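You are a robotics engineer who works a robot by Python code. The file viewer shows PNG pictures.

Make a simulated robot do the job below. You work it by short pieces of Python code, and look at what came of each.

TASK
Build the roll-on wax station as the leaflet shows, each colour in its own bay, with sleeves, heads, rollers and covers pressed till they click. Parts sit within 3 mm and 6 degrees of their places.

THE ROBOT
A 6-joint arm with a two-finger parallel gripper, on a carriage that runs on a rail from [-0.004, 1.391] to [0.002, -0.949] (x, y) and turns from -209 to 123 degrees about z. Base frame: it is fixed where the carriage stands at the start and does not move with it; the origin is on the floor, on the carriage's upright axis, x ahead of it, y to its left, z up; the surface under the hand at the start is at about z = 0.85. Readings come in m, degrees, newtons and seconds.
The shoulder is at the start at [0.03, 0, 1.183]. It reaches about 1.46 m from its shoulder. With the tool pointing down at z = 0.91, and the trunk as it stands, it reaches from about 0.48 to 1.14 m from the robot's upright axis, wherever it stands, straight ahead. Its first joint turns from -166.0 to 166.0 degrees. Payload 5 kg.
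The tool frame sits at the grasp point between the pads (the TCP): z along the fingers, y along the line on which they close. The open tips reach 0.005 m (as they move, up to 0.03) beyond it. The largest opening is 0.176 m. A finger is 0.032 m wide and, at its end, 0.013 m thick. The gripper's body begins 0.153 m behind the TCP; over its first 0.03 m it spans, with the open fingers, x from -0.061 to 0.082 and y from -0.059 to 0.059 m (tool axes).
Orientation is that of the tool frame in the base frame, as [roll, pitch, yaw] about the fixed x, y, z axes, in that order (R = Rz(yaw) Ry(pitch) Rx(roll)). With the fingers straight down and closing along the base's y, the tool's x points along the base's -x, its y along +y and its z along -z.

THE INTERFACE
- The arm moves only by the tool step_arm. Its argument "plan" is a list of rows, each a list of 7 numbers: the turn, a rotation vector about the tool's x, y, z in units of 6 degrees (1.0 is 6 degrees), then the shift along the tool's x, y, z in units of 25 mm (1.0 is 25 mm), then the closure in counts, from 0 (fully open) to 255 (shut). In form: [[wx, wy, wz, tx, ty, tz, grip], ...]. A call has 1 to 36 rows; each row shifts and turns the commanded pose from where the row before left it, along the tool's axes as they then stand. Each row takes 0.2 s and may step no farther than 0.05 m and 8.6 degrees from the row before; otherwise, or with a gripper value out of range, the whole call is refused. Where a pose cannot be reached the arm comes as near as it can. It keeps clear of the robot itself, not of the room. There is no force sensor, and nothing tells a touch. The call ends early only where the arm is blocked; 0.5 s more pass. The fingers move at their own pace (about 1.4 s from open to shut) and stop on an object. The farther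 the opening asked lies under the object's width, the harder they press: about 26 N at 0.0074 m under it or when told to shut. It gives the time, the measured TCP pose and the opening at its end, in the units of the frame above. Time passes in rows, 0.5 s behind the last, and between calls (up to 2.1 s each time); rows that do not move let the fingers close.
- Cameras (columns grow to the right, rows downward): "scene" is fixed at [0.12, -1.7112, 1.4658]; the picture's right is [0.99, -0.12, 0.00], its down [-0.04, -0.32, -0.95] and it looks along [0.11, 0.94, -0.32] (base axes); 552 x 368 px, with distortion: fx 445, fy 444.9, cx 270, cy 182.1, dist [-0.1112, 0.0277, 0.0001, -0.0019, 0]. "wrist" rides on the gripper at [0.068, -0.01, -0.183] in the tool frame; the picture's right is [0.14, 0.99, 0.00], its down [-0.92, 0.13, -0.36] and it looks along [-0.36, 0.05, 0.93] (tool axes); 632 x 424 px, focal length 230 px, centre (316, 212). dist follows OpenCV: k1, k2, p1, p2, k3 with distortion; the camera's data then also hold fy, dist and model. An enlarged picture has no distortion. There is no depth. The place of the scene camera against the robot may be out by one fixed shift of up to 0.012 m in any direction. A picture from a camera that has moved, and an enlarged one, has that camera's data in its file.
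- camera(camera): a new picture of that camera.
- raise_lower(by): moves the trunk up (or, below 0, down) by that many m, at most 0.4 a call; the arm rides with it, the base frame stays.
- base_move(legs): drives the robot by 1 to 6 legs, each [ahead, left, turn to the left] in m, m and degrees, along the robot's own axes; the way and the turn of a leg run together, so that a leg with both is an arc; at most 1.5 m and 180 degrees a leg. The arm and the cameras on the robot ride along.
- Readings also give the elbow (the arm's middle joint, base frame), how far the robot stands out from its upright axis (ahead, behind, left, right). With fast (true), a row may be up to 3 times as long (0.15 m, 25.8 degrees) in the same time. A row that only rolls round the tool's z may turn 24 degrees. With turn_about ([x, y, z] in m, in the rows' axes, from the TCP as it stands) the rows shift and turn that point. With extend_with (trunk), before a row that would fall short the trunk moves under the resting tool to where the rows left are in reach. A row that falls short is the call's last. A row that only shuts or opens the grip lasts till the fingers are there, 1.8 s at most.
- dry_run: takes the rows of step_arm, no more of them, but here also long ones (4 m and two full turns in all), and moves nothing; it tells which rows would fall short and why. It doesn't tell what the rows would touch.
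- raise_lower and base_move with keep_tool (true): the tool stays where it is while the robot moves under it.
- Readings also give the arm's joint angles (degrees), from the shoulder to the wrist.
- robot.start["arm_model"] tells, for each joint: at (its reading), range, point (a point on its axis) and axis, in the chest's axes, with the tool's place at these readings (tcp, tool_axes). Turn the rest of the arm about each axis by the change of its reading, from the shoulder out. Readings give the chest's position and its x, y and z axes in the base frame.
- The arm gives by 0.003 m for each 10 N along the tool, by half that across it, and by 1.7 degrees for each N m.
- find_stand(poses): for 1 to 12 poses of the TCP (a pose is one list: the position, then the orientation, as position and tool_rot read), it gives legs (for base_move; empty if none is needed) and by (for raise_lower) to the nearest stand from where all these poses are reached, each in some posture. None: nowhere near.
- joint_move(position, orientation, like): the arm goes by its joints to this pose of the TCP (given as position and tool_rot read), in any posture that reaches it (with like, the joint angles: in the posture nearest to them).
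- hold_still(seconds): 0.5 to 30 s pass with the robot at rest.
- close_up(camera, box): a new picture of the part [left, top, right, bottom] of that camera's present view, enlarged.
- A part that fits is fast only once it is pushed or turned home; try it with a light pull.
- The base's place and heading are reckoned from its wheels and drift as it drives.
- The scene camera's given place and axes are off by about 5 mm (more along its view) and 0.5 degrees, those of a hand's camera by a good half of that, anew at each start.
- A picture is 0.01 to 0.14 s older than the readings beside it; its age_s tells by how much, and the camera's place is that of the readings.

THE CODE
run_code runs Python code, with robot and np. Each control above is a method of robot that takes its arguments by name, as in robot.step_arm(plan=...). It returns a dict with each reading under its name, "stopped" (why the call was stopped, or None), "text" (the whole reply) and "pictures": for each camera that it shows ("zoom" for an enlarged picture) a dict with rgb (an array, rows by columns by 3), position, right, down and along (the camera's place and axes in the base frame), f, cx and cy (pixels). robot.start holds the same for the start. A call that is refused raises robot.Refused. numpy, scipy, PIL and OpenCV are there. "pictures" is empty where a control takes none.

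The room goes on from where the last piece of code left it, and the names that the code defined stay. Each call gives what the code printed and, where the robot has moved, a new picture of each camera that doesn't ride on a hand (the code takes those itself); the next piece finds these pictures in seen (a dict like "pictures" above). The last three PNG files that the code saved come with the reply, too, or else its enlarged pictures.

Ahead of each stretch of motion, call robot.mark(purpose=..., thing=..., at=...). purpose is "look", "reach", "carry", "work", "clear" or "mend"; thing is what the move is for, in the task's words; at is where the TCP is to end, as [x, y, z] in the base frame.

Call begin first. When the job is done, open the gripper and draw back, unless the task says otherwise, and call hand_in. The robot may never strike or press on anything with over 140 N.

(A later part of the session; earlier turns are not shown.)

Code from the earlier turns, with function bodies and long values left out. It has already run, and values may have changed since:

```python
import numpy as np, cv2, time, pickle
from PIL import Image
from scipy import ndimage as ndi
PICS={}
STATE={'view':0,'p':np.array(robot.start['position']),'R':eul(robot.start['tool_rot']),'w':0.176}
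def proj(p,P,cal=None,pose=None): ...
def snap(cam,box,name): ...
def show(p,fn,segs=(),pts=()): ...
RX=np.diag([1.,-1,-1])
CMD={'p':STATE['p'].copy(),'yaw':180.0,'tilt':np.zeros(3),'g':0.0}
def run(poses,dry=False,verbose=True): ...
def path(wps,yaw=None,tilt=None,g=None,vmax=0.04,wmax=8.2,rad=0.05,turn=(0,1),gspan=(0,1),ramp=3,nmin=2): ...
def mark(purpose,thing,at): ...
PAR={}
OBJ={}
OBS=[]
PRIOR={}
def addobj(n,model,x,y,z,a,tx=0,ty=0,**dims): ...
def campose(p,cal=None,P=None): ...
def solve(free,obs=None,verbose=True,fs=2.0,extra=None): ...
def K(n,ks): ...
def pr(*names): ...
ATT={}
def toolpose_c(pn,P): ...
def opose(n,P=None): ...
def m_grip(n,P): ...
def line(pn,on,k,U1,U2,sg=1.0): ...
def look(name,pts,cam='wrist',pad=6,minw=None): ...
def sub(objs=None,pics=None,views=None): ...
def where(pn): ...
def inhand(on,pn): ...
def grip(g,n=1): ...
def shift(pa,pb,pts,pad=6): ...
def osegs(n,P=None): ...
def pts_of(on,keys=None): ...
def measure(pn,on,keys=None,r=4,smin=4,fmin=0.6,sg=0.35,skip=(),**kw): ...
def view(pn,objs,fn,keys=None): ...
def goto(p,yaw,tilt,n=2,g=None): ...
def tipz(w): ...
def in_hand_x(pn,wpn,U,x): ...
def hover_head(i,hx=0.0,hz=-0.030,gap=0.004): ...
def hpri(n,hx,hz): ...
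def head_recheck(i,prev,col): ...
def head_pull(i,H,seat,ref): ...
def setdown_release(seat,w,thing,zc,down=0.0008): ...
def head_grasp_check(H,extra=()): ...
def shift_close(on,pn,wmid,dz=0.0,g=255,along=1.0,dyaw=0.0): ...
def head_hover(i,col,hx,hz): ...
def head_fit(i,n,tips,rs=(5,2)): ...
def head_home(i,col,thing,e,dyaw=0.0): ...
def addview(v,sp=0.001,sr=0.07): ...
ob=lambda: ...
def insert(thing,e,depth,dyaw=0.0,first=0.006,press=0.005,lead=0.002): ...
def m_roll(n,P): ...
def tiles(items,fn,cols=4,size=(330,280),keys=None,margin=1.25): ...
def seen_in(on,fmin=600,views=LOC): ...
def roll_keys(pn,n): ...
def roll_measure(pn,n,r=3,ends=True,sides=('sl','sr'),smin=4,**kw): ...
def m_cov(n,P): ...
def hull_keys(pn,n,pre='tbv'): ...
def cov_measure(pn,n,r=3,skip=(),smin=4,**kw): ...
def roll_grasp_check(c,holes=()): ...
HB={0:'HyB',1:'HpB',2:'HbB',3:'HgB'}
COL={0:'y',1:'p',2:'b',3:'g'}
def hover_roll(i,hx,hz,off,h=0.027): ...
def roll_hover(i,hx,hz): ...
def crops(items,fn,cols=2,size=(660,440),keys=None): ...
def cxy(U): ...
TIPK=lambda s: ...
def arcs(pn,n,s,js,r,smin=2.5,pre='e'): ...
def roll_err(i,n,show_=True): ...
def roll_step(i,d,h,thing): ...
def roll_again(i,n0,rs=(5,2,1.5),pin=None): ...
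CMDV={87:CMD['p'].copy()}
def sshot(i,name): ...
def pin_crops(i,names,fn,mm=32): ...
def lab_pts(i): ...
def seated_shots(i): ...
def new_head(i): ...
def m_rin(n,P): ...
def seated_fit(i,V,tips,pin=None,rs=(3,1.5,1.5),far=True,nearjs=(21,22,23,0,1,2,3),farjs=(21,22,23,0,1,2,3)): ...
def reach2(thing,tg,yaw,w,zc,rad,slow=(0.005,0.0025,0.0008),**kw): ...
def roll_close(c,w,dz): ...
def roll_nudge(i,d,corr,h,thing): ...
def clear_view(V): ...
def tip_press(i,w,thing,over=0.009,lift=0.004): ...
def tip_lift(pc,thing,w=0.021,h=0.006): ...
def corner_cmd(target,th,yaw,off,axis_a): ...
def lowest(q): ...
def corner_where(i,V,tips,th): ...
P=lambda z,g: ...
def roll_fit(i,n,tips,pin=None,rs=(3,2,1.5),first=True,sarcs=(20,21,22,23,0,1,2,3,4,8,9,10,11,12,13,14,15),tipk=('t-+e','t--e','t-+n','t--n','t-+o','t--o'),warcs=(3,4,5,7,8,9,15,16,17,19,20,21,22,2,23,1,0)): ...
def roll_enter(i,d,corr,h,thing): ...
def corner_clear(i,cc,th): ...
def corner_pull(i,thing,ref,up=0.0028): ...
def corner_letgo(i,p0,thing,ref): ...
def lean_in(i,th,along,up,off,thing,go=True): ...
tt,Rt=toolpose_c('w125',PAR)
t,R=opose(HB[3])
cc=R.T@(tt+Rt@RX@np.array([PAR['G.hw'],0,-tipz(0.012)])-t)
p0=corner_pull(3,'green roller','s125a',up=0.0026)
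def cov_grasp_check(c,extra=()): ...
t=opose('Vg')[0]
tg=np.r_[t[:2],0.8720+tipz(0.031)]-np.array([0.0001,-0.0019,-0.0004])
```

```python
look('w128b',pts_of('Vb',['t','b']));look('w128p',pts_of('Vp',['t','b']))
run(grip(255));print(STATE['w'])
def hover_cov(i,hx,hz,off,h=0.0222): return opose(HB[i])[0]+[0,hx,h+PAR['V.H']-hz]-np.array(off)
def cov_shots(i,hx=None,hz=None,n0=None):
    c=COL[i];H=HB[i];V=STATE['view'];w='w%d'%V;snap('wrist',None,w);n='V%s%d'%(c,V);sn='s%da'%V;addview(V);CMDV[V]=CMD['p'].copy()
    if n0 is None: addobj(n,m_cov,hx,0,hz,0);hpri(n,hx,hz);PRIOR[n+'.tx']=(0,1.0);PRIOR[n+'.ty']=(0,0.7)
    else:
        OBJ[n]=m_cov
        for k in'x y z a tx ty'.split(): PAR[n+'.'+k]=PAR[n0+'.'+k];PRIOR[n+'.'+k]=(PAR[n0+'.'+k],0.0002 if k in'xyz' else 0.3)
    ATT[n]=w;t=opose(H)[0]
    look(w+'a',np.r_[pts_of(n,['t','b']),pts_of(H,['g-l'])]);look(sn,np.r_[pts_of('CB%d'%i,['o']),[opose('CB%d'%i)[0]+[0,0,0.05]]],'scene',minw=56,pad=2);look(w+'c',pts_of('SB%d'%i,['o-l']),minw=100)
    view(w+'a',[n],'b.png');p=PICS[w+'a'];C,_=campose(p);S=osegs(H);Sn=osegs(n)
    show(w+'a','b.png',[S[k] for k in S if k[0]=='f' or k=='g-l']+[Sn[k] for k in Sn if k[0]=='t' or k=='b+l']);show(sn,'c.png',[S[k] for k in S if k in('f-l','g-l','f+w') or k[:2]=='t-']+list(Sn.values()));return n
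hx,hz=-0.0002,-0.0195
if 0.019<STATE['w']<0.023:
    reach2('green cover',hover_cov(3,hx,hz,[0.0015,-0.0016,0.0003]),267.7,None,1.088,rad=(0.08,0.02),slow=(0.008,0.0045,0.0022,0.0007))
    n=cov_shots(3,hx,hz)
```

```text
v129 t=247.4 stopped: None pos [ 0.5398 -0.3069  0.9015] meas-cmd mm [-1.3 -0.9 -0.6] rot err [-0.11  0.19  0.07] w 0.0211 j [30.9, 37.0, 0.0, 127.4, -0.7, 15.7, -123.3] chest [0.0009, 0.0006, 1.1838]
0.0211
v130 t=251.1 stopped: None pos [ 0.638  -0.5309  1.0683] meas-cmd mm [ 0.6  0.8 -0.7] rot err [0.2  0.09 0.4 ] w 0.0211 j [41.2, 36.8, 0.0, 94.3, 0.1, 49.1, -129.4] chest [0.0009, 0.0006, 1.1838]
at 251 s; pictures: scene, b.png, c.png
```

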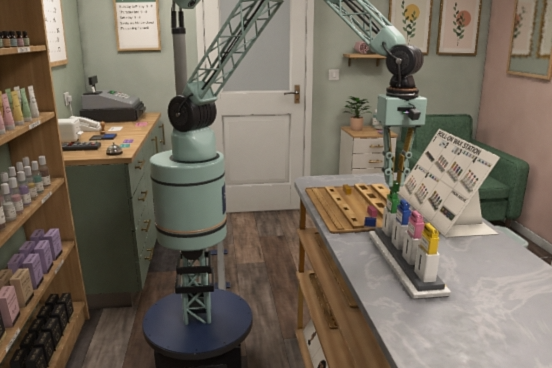

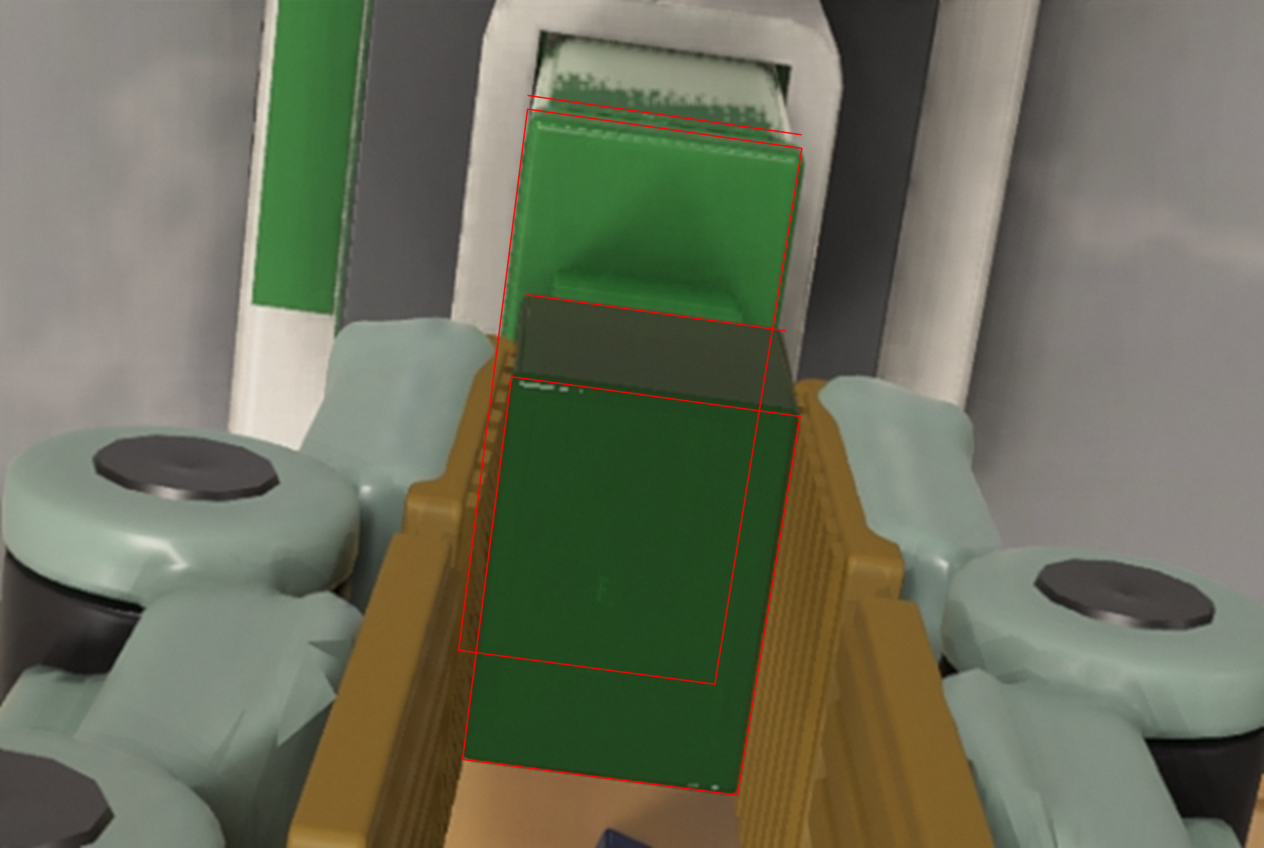

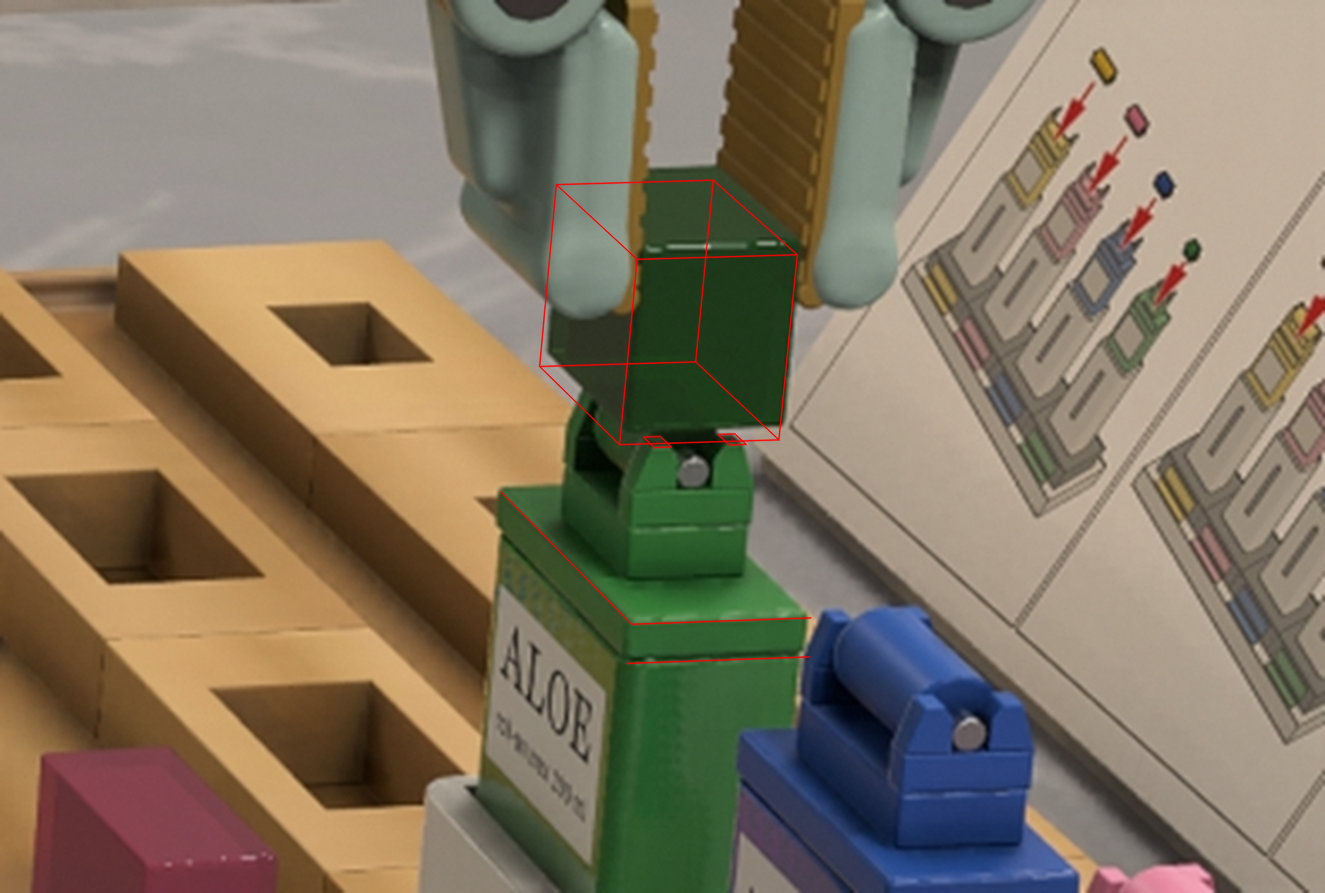

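```python
def rectify(pn,H,x0,x1,y0,y1,z,res=0.00005,dx=0,dy=0):
    t,R=opose(H);xs=np.arange(x0,x1,res)+dx;ys=np.arange(y0,y1,res)+dy;X,Y=np.meshgrid(xs,ys,indexing='ij')
    uv=proj(PICS[pn],t+np.stack([X,Y,np.full_like(X,z)],-1).reshape(-1,3)@R.T).reshape(*X.shape,2)-0.5
    return cv2.remap(PICS[pn].rgb.astype(np.float32),uv[...,0].astype(np.float32),uv[...,1].astype(np.float32),cv2.INTER_CUBIC)
def flange_match(ref,Href,pn,H,rng=0.0025,verbose=True):
    """offset of the flange's near corners in picture pn against where the model puts them"""
    res=0.00005;out=[];G=lambda I:np.concatenate([ndi.gaussian_filter(np.log(I.clip(5)),(3,3,0),order=o) for o in((1,0,0),(0,1,0))],2)
    for key,sy in(('f-l',1),('f-w',-1)):
        x0,x1=-0.0256,-0.020;y0,y1=sorted([sy*0.003,sy*0.0124])
        A=G(rectify(ref,Href,x0-.0005,x1+.0005,y0-.0005,y1+.0005,0.0002))[10:-10,10:-10];B=G(rectify(pn,H,x0-rng-.0005,x1+rng+.0005,y0-rng-.0005,y1+rng+.0005,0.0002))[10:-10,10:-10]
        num=sum(cv2.matchTemplate(np.ascontiguousarray(B[...,k]),np.ascontiguousarray(A[...,k]),cv2.TM_CCORR) for k in range(6))
        den=np.sqrt(cv2.matchTemplate((B**2).sum(2),np.ones(A.shape[:2],np.float32),cv2.TM_CCORR)*(A**2).sum());S=num/den
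        a,b=np.unravel_index(S.argmax(),S.shape);d=np.array([a*res-rng,b*res-rng,0]);t,R=opose(H);A0=OBJ[H](H,PAR)[key][0]
        uv=proj(PICS[pn],(t+R@(A0+d))[None])[0];out.append((key,uv,S.max(),d))
    OBS[:]=[o for o in OBS if not(o['p']==pn and o['o']==H and o.get('pt'))]
    for key,uv,s,d in out: OBS.append(dict(p=pn,o=H,k=key,uv=uv,pt=True,sg=0.4))
    if verbose: print([(k,round(float(s),2),(d[:2]*1000).round(2).tolist()) for k,_,s,d in out])
REF={3:('w124a','HgB124'),2:('w114a','HbB114'),1:('w103a','HpB103'),0:('w95a','HyB95')}
def cov_fit(i,n,first=True,sk=('b+l','t-l','v-w','b-w'),wk=('b+l','t-l','t+w','t-w'),sline=None):
    w=ATT[n];V=PICS[w].view;sn='s%da'%V;wa=w+'a';H=new_head(i) if first and not HB[i].endswith('c') else HB[i]
    if first:
        clear_view(V);OBS[:]=[o for o in OBS if not(o['o']==n or o['p']==sn)]
    fr=addview(V)+K(n,'x y z a tx ty')+K(H,'x y z a tx ty');ob=lambda:sub(views=[V])+sub(pics=[sn])
    flange_match(*REF[i],wa,H,verbose=False)
    if sline:
        for k,U1,U2 in sline: line(sn,n,k,U1,U2,sg=1.0)
    solve(addview(V)+K(n,'z'),ob(),verbose=False,fs=50)
    for j,rr in enumerate((4,2,1.5)):
        flange_match(*REF[i],wa,H,rng=0.001,verbose=j==2)
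        m=measure(wa,n,list(wk),r=rr,smin=2)+measure(w+'c','SB%d'%i,['i-l'],r=4,smin=2.5)
        m+=measure(sn,H,['f-l','g-l','v-w','v-l'],r=min(rr,2.5),smin=2,minlen=4)
        if j or not sline: m+=measure(sn,n,list(sk),r=rr,smin=2)
        o_=ob();res=solve(fr,o_,verbose=j==2,fs=max(2,rr*0.7))
    print(m);pr(n,H);where(w);return cov_err(i,n)
def cov_err(i,n):
    H=HB[i];w=ATT[n];V=PICS[w].view;sn='s%da'%V;wa=w+'a';t,R=opose(H);q,Q=opose(n);d=R.T@(q-Q[:,2]*PAR['V.H']-t);ax=R.T@Q[:,0];ax*=np.sign(ax[0]);up=R.T@Q[:,2];L=PAR['Lv.'+COL[i]]/2
    print('cover mouth in head frame mm (along, across, up)',(d*1000).round(2),'yaw',np.degrees(ax[1]).round(2),'lean',np.degrees(up[:2]).round(2))
    crops([(wa,[H,n],t+R@[-0.02,0,0.008],42,['f-','f+w','g-l','b+l','t+l','t+w','t-w']),(wa,[n],q+R@[L-0.004,0,0],42,['t']),(sn,[n],q+R@[-L*0.5,0,-0.014],75,None),(sn,[H],t+R@[-0.02,0,0.008],56,['t-','f','g-l','v'])],'a.png')
    A=rectify(*REF[i],-0.028,-0.010,-0.015,0.015,0.0002);B=rectify(wa,H,-0.028,-0.010,-0.015,0.015,0.0002)
    Image.fromarray(np.hstack([A[:,:300],B[:,300:],B[:,:300],A[:,300:]]).clip(0,255).astype(np.uint8)).save('b.png');return d
d=cov_fit(3,n,sline=[('b+l',(720,428),(775,426)),('t-l',(660,169),(705,167)),('v-w',(799,300),(789,410))])
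```

```text
[('f-l', 0.95, [0.0, 0.0]), ('f-w', 0.94, [0.0, 0.0])]
n 11 median px 0.09 rms 0.4 bad [('s130a', 'HgB130', 'v-w', [-1.7, -0.1])]
['t+w', 't-l', 't-w', 'b+l', 'i-l', 'f-l', 'g-l', 'v-l', 'v-w']
Vg130 x=-0.47(0.21) y=-0.02(0.03) z=-19.96(0.42) a=-0.02(0.19) tx=0.11(0.76) ty=-0.58(0.34)
HgB130 x=638.91(0.12) y=-532.99(0.09) z=1002.61(0.12) a=87.82(0.21) tx=-0.18(0.26) ty=-0.08(0.28)
w130 tool [ 638.4 -532.6 1067. ] minus cmd [ 1.1 -0.9 -2. ] rot [0.21 0.03 0.32]
cover mouth in head frame mm (along, across, up) [ 0.66  0.45 19.47] yaw 0.18 lean [ 0.2  -0.01]
at 251 s; pictures: a.png, b.png
```

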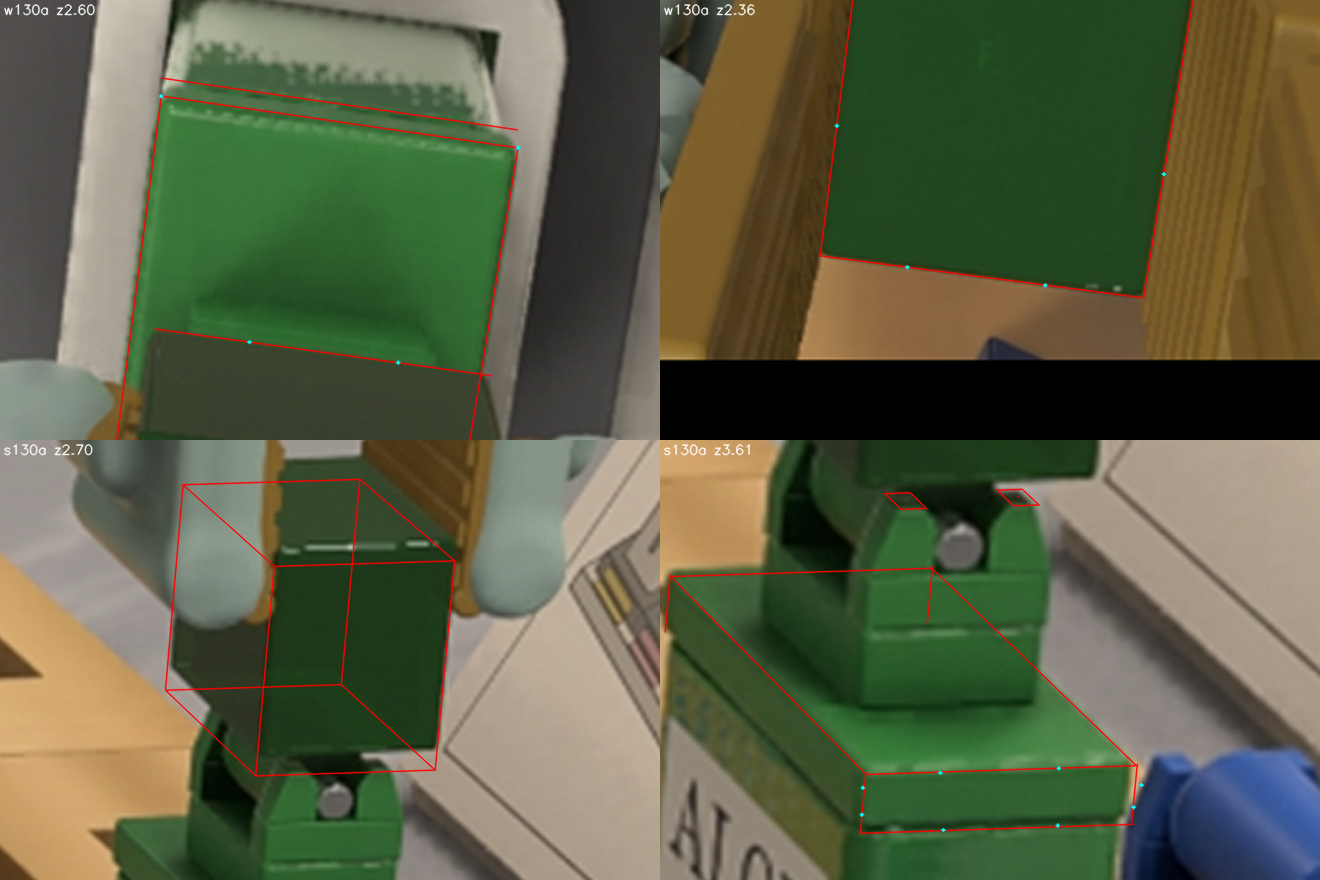

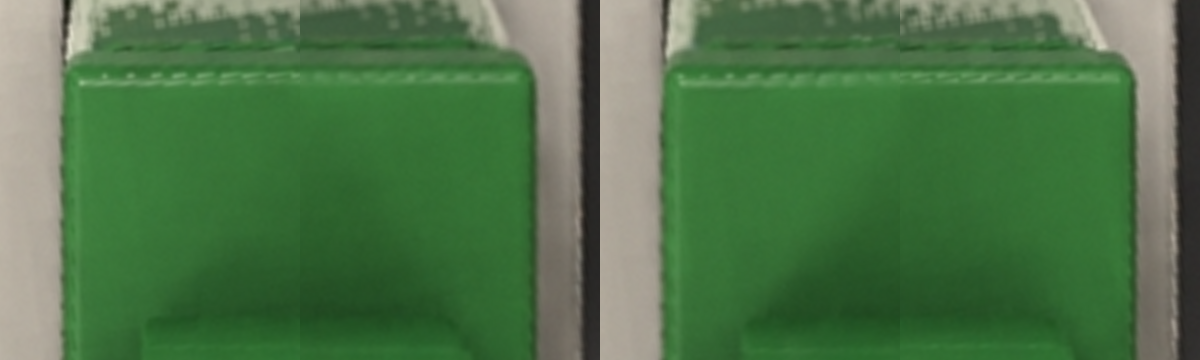

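```python
import inspect
print(n,CMD,STATE)
pr(n,HB[3])
S=osegs(n)
for k,s in S.items():
    print(k,np.round(proj(PICS['s130a'],np.array(s[:2]))*PICS['s130a'].sc,0).tolist())
view('s130a',[n],'a.png')
Image.fromarray(PICS['s130a'].rgb).save('b.png') if hasattr(PICS['s130a'],'rgb') else print(dir(PICS['s130a']))
```

```text
Vg130 {'p': array([ 0.6374, -0.5317,  1.069 ]), 'yaw': np.float64(267.7), 'tilt': array([0., 0., 0.]), 'g': np.float64(255.0)} {'view': 130, 'p': array([ 0.638 , -0.5309,  1.0683]), 'R': array([[-0.0332, -0.9994, -0.0016],
       [-0.9994,  0.0331,  0.0035],
       [-0.0035,  0.0017, -1.    ]]), 'w': 0.0211, 'r': {'stopped': None, 'text': "time: 251.1\nposition: [0.638, -0.5309, 1.0683]\ntool_rot: [179.9, 0.2, -91.9]\ngrip_width: 0.0211\njoint angles: [41.2, 36.8, 0.0, 94.3, 0.1, 49.1, -129.4]\nelbow: [0.349, -0.2815, 1.6745]\njoints allow a turn about the tool's z of: [300.0, -40.0]\ntrunk travel left (down, up): [-0.15, 0.2]\nrobot x, y, heading: [0.0042, -0.0016, -0.1]\nstands out: [0.711, 0.247, 1.621, 1.179]\nchest position: [0.0009, 0.0006, 1.1838]\nchest axes: [[1.0, 0.0, 0.0], [0.0, 1.0, 0.0], [0.0, 0.0, 1.0]]", 'time': 251.1, 'position': [0.638, -0.5309, 1.0683], 'tool_rot': [179.9, 0.2, -91.9], 'grip_width': 0.0211, 'joint angles': [41.2, 36.8, 0.0, 94.3, 0.1, 49.1, -129.4], 'elbow': [0.349, -0.2815, 1.6745], "joints allow a turn about the tool's z of": [300.0, -40.0], 'trunk travel left (down, up)': [-0.15, 0.2], 'robot x, y, heading': [0.0042, -0.0016, -0.1], 'stands out': [0.711, 0.247, 1.621, 1.179], 'chest position': [0.0009, 0.0006, 1.1838], 'chest axes': [[1.0, 0.0, 0.0], [0.0, 1.0, 0.0], [0.0, 0.0, 1.0]], 'pictures': {}}}
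Vg130 x=-0.47(0.21) y=-0.02(0.03) z=-19.96(0.42) a=-0.02(0.19) tx=0.11(0.76) ty=-0.58(0.34)
HgB130 x=638.91(0.12) y=-532.99(0.09) z=1002.61(0.12) a=87.82(0.21) tx=-0.18(0.26) ty=-0.08(0.28)
t+w [[799.0, 258.0], [715.0, 186.0]]
t-l [[715.0, 186.0], [558.0, 191.0]]
t-w [[558.0, 191.0], [639.0, 263.0]]
t+l [[639.0, 263.0], [799.0, 258.0]]
b+w [[782.0, 444.0], [699.0, 368.0]]
b-l [[699.0, 368.0], [543.0, 373.0]]
b-w [[543.0, 373.0], [623.0, 449.0]]
b+l [[623.0, 449.0], [782.0, 444.0]]
v+w [[799.0, 258.0], [782.0, 444.0]]
v-l [[715.0, 186.0], [699.0, 368.0]]
v-w [[558.0, 191.0], [543.0, 373.0]]
v+l [[639.0, 263.0], [623.0, 449.0]]
at 251 s; pictures: a.png, b.png
```

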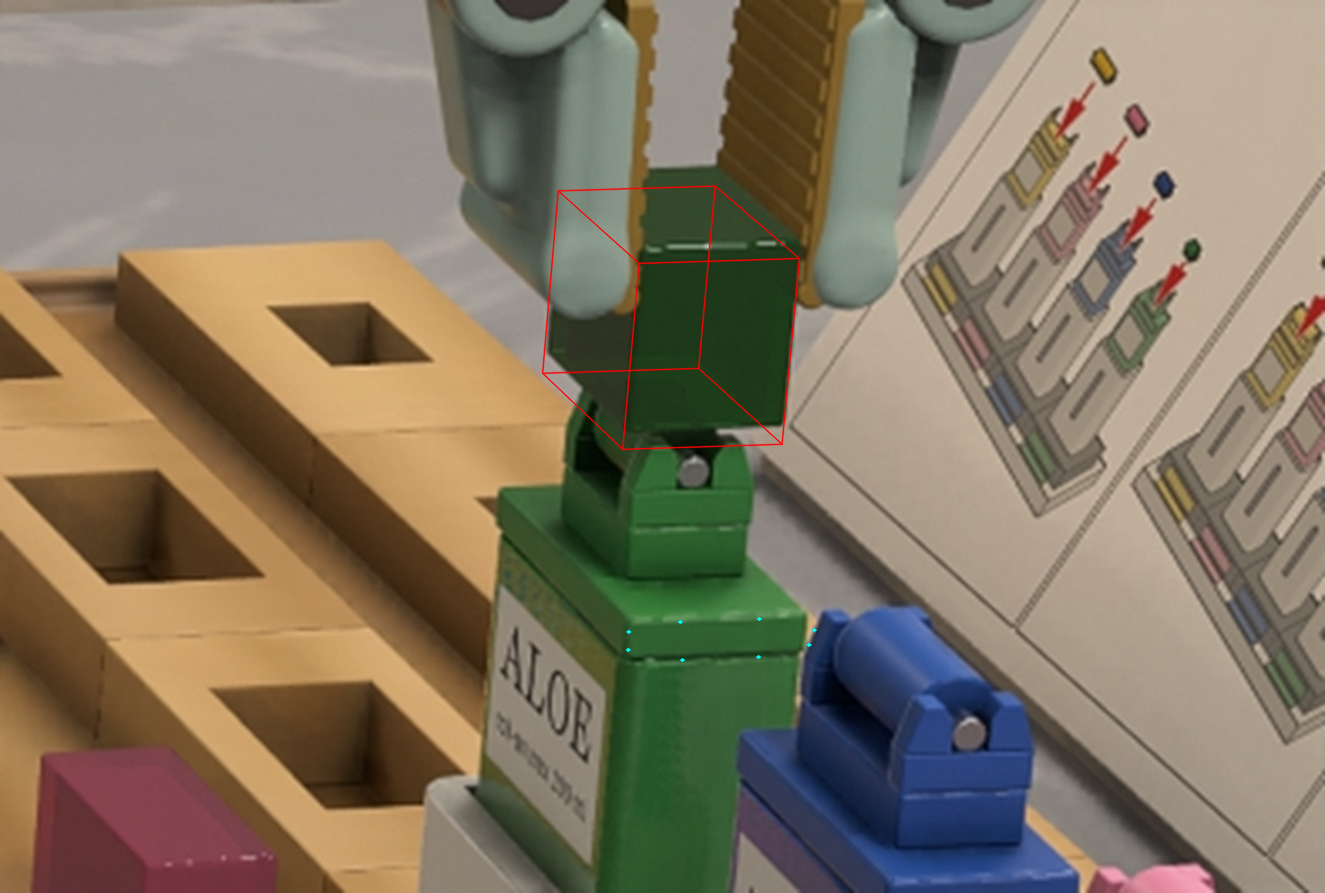

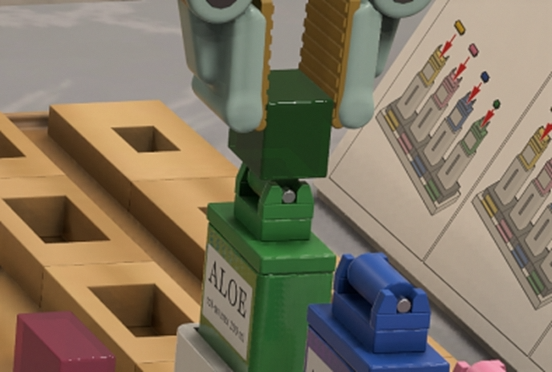

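```python
PAR[n+'.z']=-0.0178;PRIOR[n+'.z']=(-0.0178,0.002)
d=cov_fit(3,n,sk=('b+l','t-l','v+w','b-w','v-w'),sline=[('b+l',(720,428),(775,426)),('t-l',(660,169),(705,167)),('v+w',(798,300),(788,410))])
view('s130a',[n,HB[3]],'c.png')
```

```text
[('f-l', 0.95, [0.0, 0.05]), ('f-w', 0.95, [0.0, 0.0])]
n 12 median px 0.09 rms 0.37 bad [('s130a', 'HgB130', 'v-w', [-1.7, -0.1])]
['t+w', 't-l', 't-w', 'b+l', 'i-l', 'f-l', 'g-l', 'v-l', 'v-w', 'v+w']
Vg130 x=-0.44(0.20) y=-0.02(0.03) z=-19.91(0.40) a=-0.03(0.19) tx=0.18(0.45) ty=-0.55(0.32)
HgB130 x=638.97(0.12) y=-532.99(0.09) z=1002.61(0.12) a=87.69(0.21) tx=-0.18(0.26) ty=-0.08(0.27)
w130 tool [ 638.5 -532.6 1066.8] minus cmd [ 1.1 -0.9 -2.2] rot [0.21 0.03 0.32]
cover mouth in head frame mm (along, across, up) [ 0.67  0.46 19.33] yaw 0.31 lean [0.16 0.06]
at 251 s; pictures: a.png, b.png, c.png
```

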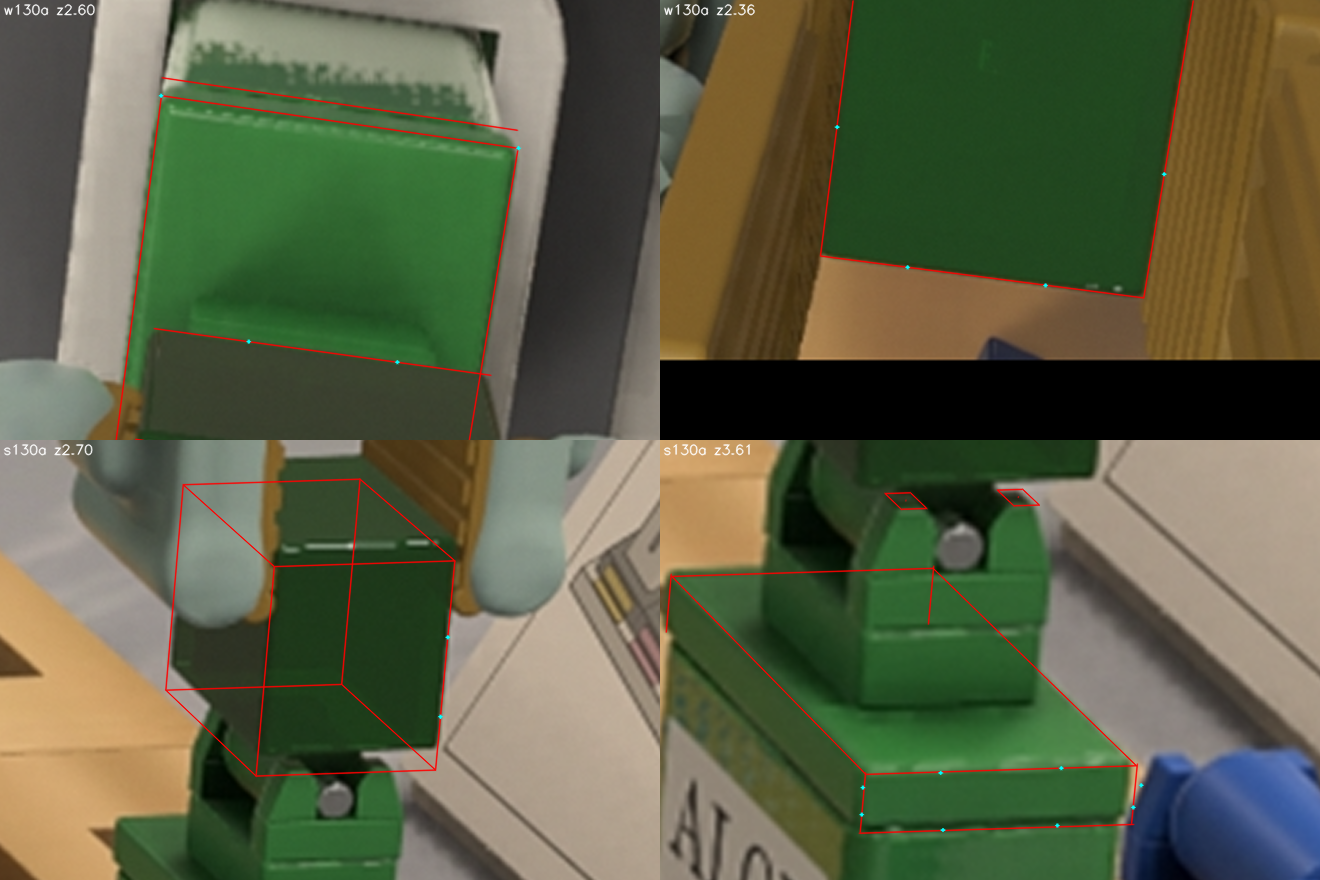

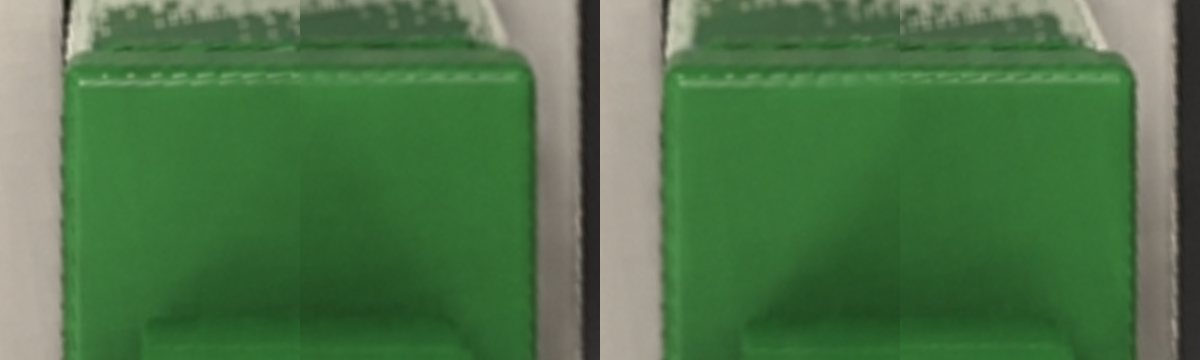

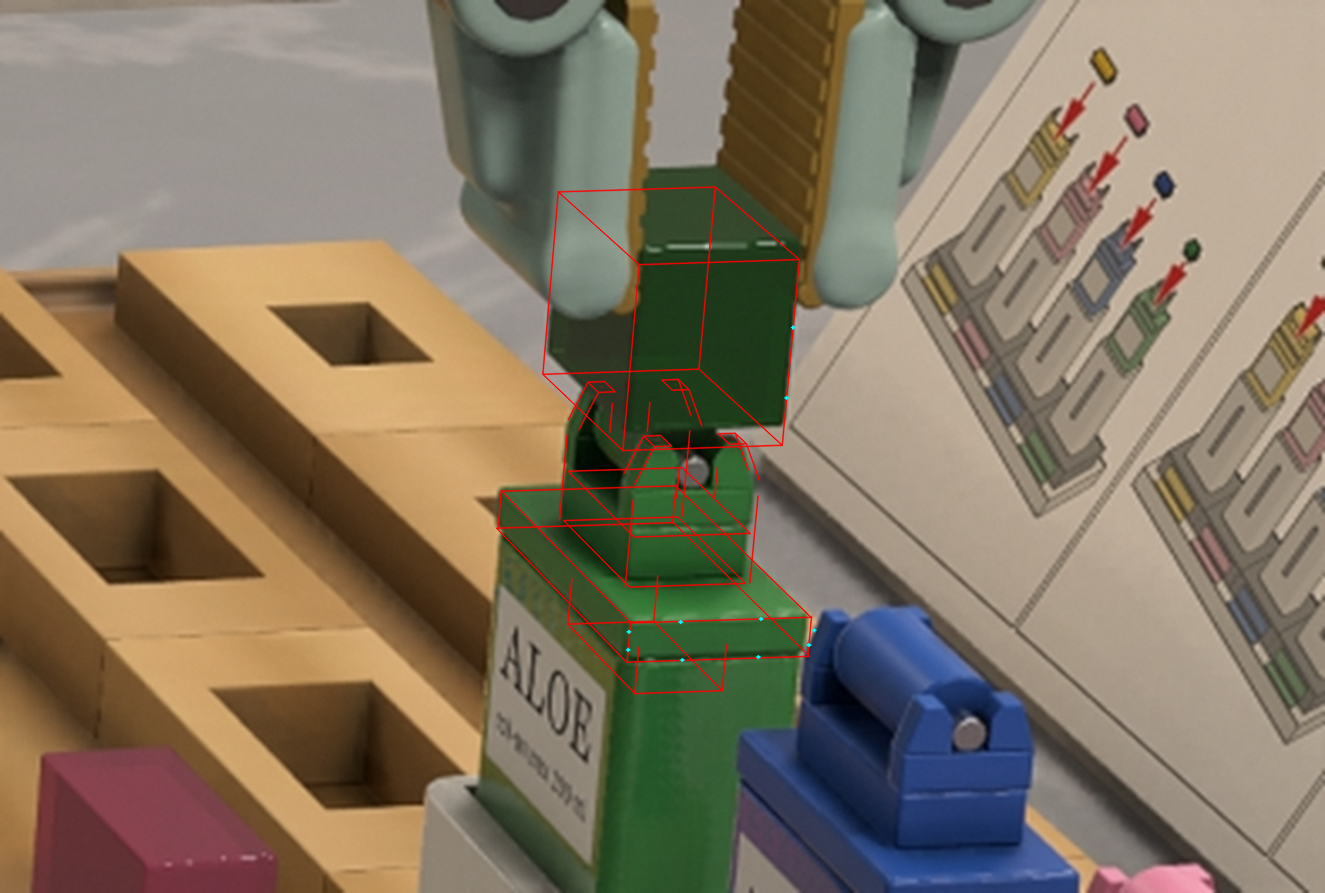

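```python
H=HB[3];V=130;sn='s130a'
OBS[:]=[o for o in OBS if not(o['o']==n and o['p']==sn)]
for k,U1,U2 in [('b+l',(720,428),(775,426)),('t-l',(660,169),(705,167)),('v+w',(798,300),(788,410))]: line(sn,n,k,U1,U2,sg=0.5)
o_=sub(views=[V])+sub(pics=[sn])
fr=addview(V)+K(n,'x y z a tx ty')+K(H,'x y z a tx ty')
r=solve(fr,o_,fs=50)
for o,x in zip(o_,r): print(o['p'],o['o'],o['k'],o['sg'],np.round(x,2))
pr(n,H);where('w130');print([(k,PRIOR[k]) for k in fr]);print(PICS[sn].sc)
d=cov_err(3,n)
```

```text
n 14 median px 0.2 rms 0.41 bad []
w130a HgB130 f-l 0.4 [-0.86 -0.02]
w130a HgB130 f-w 0.4 [ 0.7  -0.11]
w130a Vg130 t+w 0.35 [-0.36 -0.31]
w130a Vg130 t-l 0.35 [-0.05  0.01]
w130a Vg130 t-w 0.35 [-0.29 -0.48]
w130a Vg130 b+l 0.35 [ 0.04 -0.  ]
w130c SB3 i-l 0.35 [ 0.08 -0.13]
s130a HgB130 f-l 0.35 [0.31 0.06]
s130a HgB130 g-l 0.35 [-0.09 -0.34]
s130a HgB130 v-l 0.35 [0.62 0.25]
s130a HgB130 v-w 0.35 [-1.37  0.22]
s130a Vg130 b+l 0.5 [-0.13 -0.21]
s130a Vg130 t-l 0.5 [-0.07  0.19]
s130a Vg130 v+w 0.5 [0.32 0.12]
Vg130 x=-0.16(0.16) y=0.00(0.03) z=-19.30(0.33) a=-0.06(0.18) tx=0.15(0.40) ty=-0.20(0.25)
HgB130 x=639.13(0.11) y=-532.94(0.09) z=1002.61(0.12) a=87.58(0.21) tx=-0.17(0.26) ty=-0.09(0.27)
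w130 tool [ 638.6 -532.9 1069.1] minus cmd [ 1.2 -1.2  0.1] rot [0.2  0.   0.32]
[('v130.0', (0, np.float64(0.0012217304763960308))), ('v130.1', (0, np.float64(0.0012217304763960308))), ('v130.2', (0, np.float64(0.0012217304763960308))), ('v130.3', (0, 0.001)), ('v130.4', (0, 0.001)), ('v130.5', (0, 0.001)), ('Vg130.x', (-0.0002, 0.001)), ('Vg130.y', (0, 0.0006)), ('Vg130.z', (-0.0178, 0.002)), ('Vg130.a', (0, 0.6)), ('Vg130.tx', (0, 1.0)), ('Vg130.ty', (0, 0.7)), ('HgB130.x', (np.float64(0.6389080535131256), 0.0005)), ('HgB130.y', (np.float64(-0.5329924088563682), 0.0005)), ('HgB130.z', (1.0024, 0.0002)), ('HgB130.a', (np.float64(87.82139811329948), 0.5)), ('HgB130.tx', (0, 0.3)), ('HgB130.ty', (0, 0.3))]
2.4
cover mouth in head frame mm (along, across, up) [ 0.14  0.44 22.18] yaw 0.38 lean [-0.17  0.04]
at 251 s; pictures: a.png, b.png
```

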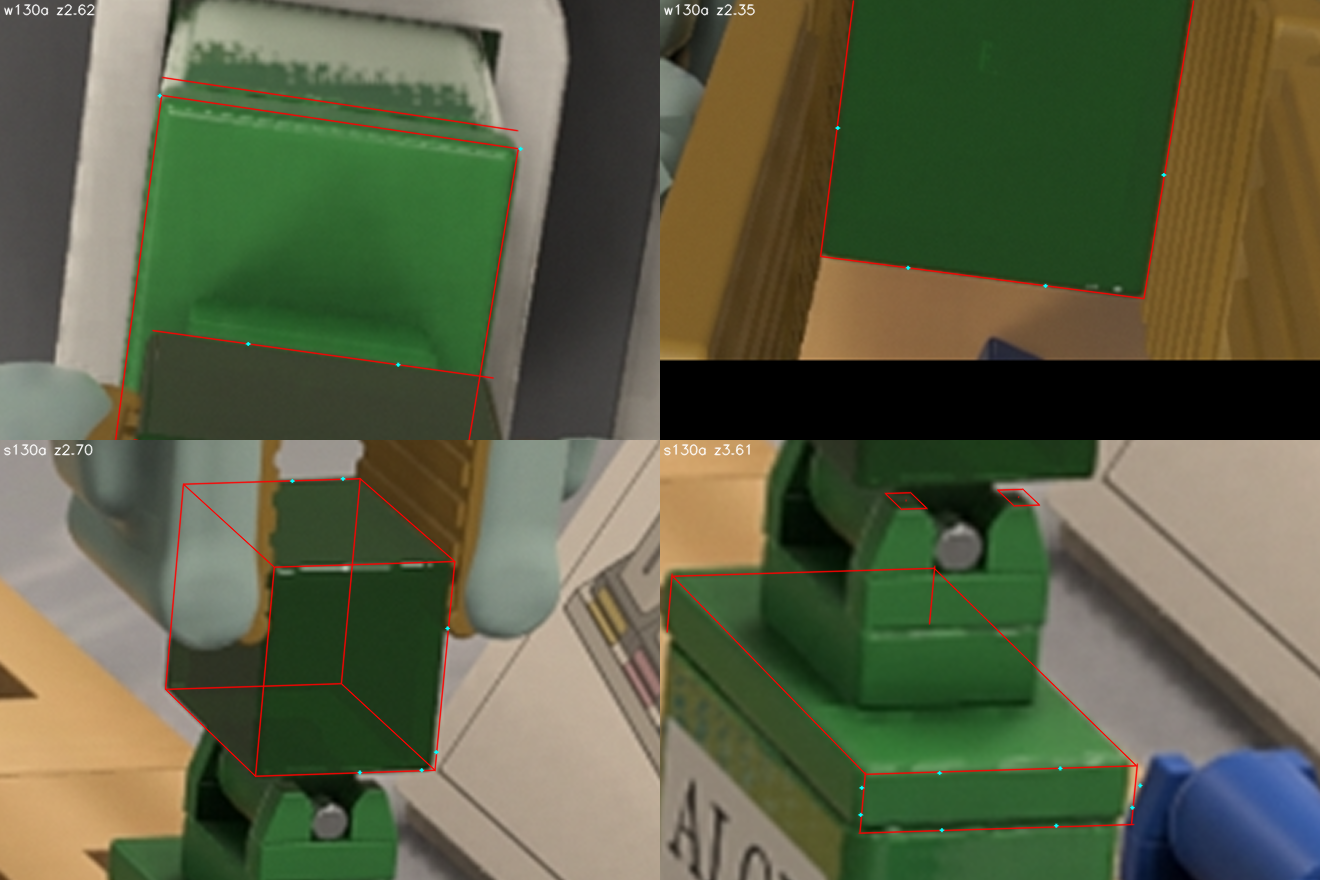

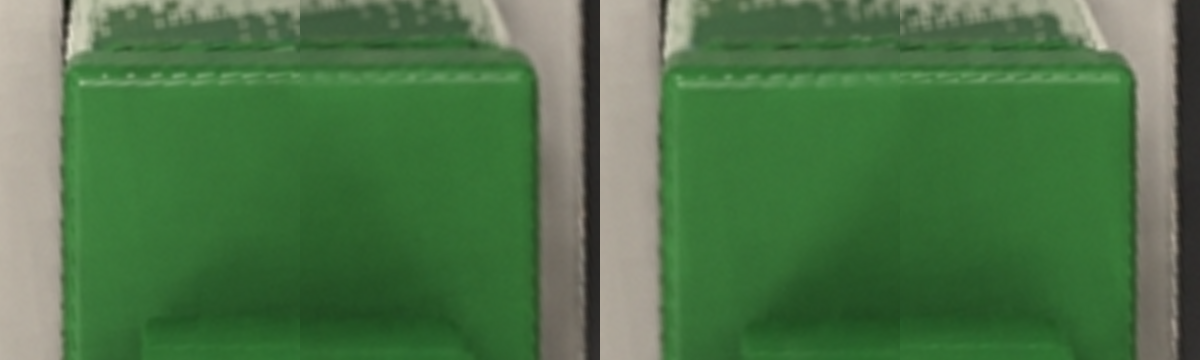

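```python
def cov_fit(i,n,sline,first=True,wk=('b+l','t-l','t+w','t-w')):
    w=ATT[n];V=PICS[w].view;sn='s%da'%V;wa=w+'a';H=new_head(i) if first and not HB[i].endswith('c') else HB[i]
    clear_view(V);OBS[:]=[o for o in OBS if not(o['o']==n or o['p']==sn)]
    fr=addview(V)+K(n,'x y z a tx ty')+K(H,'x y z a tx ty');ob=lambda:sub(views=[V])+sub(pics=[sn])
    flange_match(*REF[i],wa,H,verbose=False)
    for k,U1,U2 in sline: line(sn,n,k,U1,U2,sg=0.5)
    solve(addview(V)+K(n,'z'),ob(),verbose=False,fs=50)
    for j,rr in enumerate((4,2,1.5)):
        flange_match(*REF[i],wa,H,rng=0.001,verbose=j==2)
        m=measure(wa,n,list(wk),r=rr,smin=2)+measure(w+'c','SB%d'%i,['i-l'],r=4,smin=2.5)
        m+=measure(sn,H,['f-l','g-l','v-l'],r=min(rr,2.5),smin=2,minlen=4)
        o_=ob();res=solve(fr,o_,verbose=j==2,fs=6)
    print(m);pr(n,H);where(w);return cov_err(i,n)
def cov_enter(i,d,corr,h,thing):
    t,R=opose(HB[i]);a=CMD['p']+R@np.array([corr[0],corr[1],min(0,0.0212-d[2])]);b=np.r_[a[:2],CMD['p'][2]+h-d[2]];mark('carry',thing,b)
    return run([(q,CMD['yaw'],CMD['tilt'].copy(),CMD['g']) for q in [a]+[a+(b-a)*x for x in(0.15,0.35,0.65,1)]])
p0=CMD['p'].copy();d0=d.copy()
cov_enter(3,d,(-0.0001,-0.00025),0.0150,'green cover')
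n=cov_shots(3,n0=n)
```

```text
v131 t=252.4 stopped: None pos [ 0.638  -0.5319  1.0606] meas-cmd mm [ 0.4 -0.1 -1.2] rot err [0.2  0.09 0.4 ] w 0.0211 j [41.2, 37.3, 0.0, 94.5, 0.2, 48.5, -129.4] chest [0.0009, 0.0006, 1.1838]
at 252 s; pictures: scene, b.png, c.png
```

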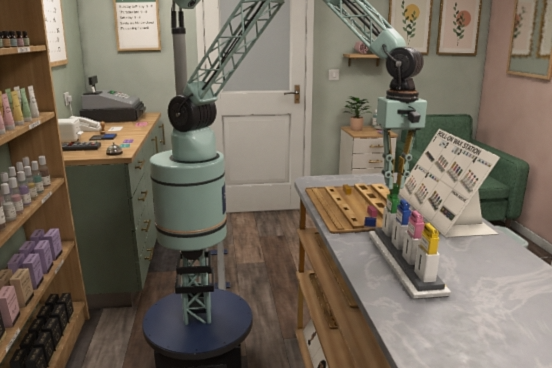

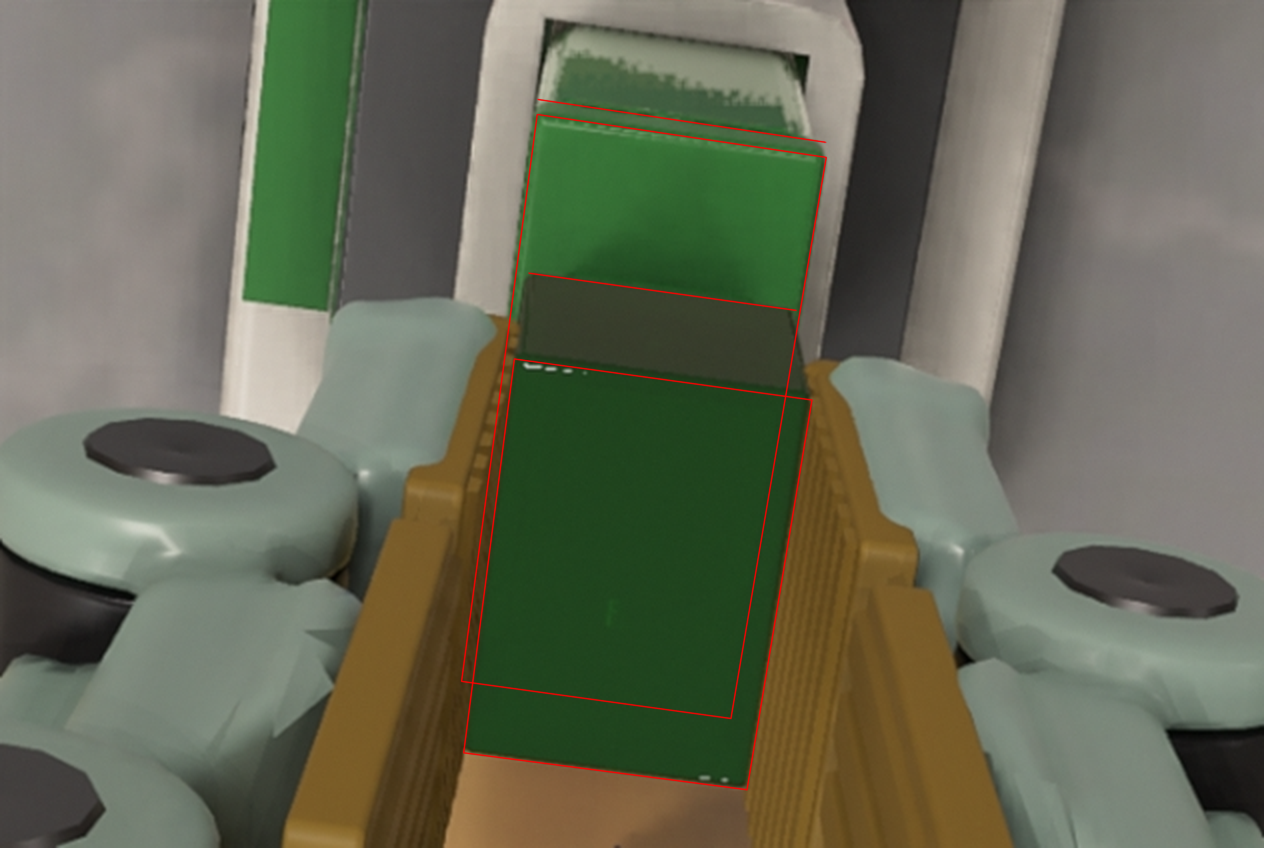

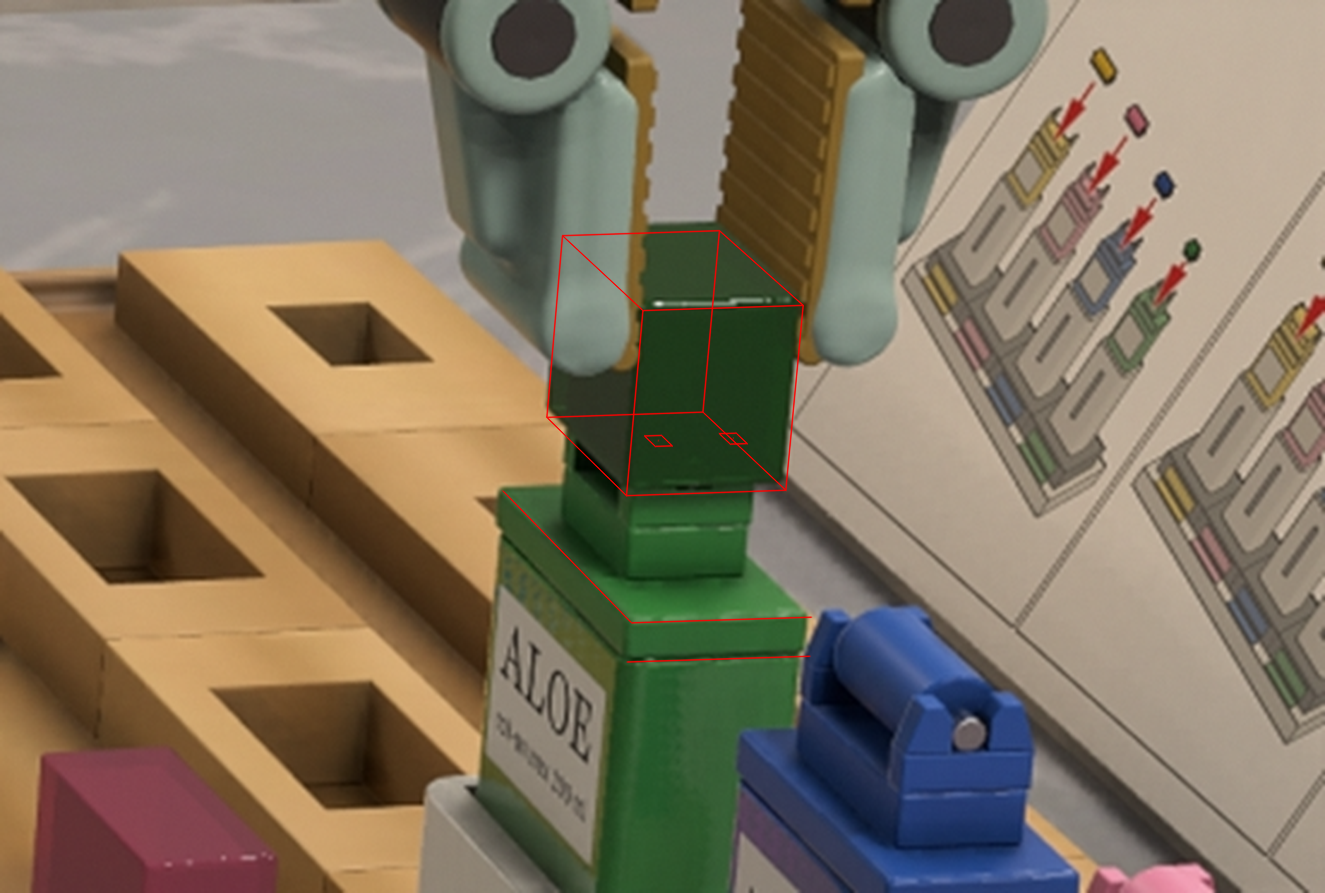

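```python
def cov_press(i,h,thing,press=0.0075,seat_h=0.00055):
    seat=CMD['p']-[0,0,h-seat_h];mark('work',thing,seat);ref='r%d'%STATE['view'];sshot(i,ref)
    run(path([seat-[0,0,press]],vmax=0.005,ramp=2));pn='p%d'%STATE['view'];sshot(i,pn)
    mark('work',thing,seat+[0,0,0.0035]);run(goto(seat+[0,0,0.0035],CMD['yaw'],CMD['tilt'],n=3));qn='q%d'%STATE['view'];sshot(i,qn)
    print('cartridge: pressed',shift(ref,pn,lab_pts(i),pad=2),'pulled',shift(ref,qn,lab_pts(i),pad=2))
    return seat,ref,pn,qn
seat,ref,pn,qn=cov_press(3,0.0150,'green cover')
def side(names,fn,box=(170,20,420,330),z=2):
    Image.fromarray(np.hstack([cv2.resize(PICS[k].rgb[box[1]:box[3],box[0]:box[2]],None,fx=z,fy=z,interpolation=cv2.INTER_CUBIC) for k in names])).save(fn)
side([ref,pn,qn],'a.png')
```

```text
v132 t=253.8 stopped: None pos [ 0.6396 -0.5321  1.046 ] meas-cmd mm [ 2.  -0.3  6.1] rot err [0.11 0.2  0.4 ] w 0.0211 j [41.1, 38.1, 0.0, 94.9, 0.0, 47.2, -129.2] chest [-0.0006, 0.0012, 1.1829]
v133 t=254.8 stopped: None pos [ 0.6391 -0.5318  1.0486] meas-cmd mm [ 1.5  0.  -2.3] rot err [0.2  0.09 0.4 ] w 0.0211 j [41.2, 37.8, 0.0, 94.9, 0.2, 47.5, -129.4] chest [-0.0002, 0.0007, 1.1826]
cartridge: pressed (array([ 0.33, -0.22]), 0.94) pulled (array([0.33, 2.47]), 0.94)
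at 255 s; pictures: scene, a.png
```

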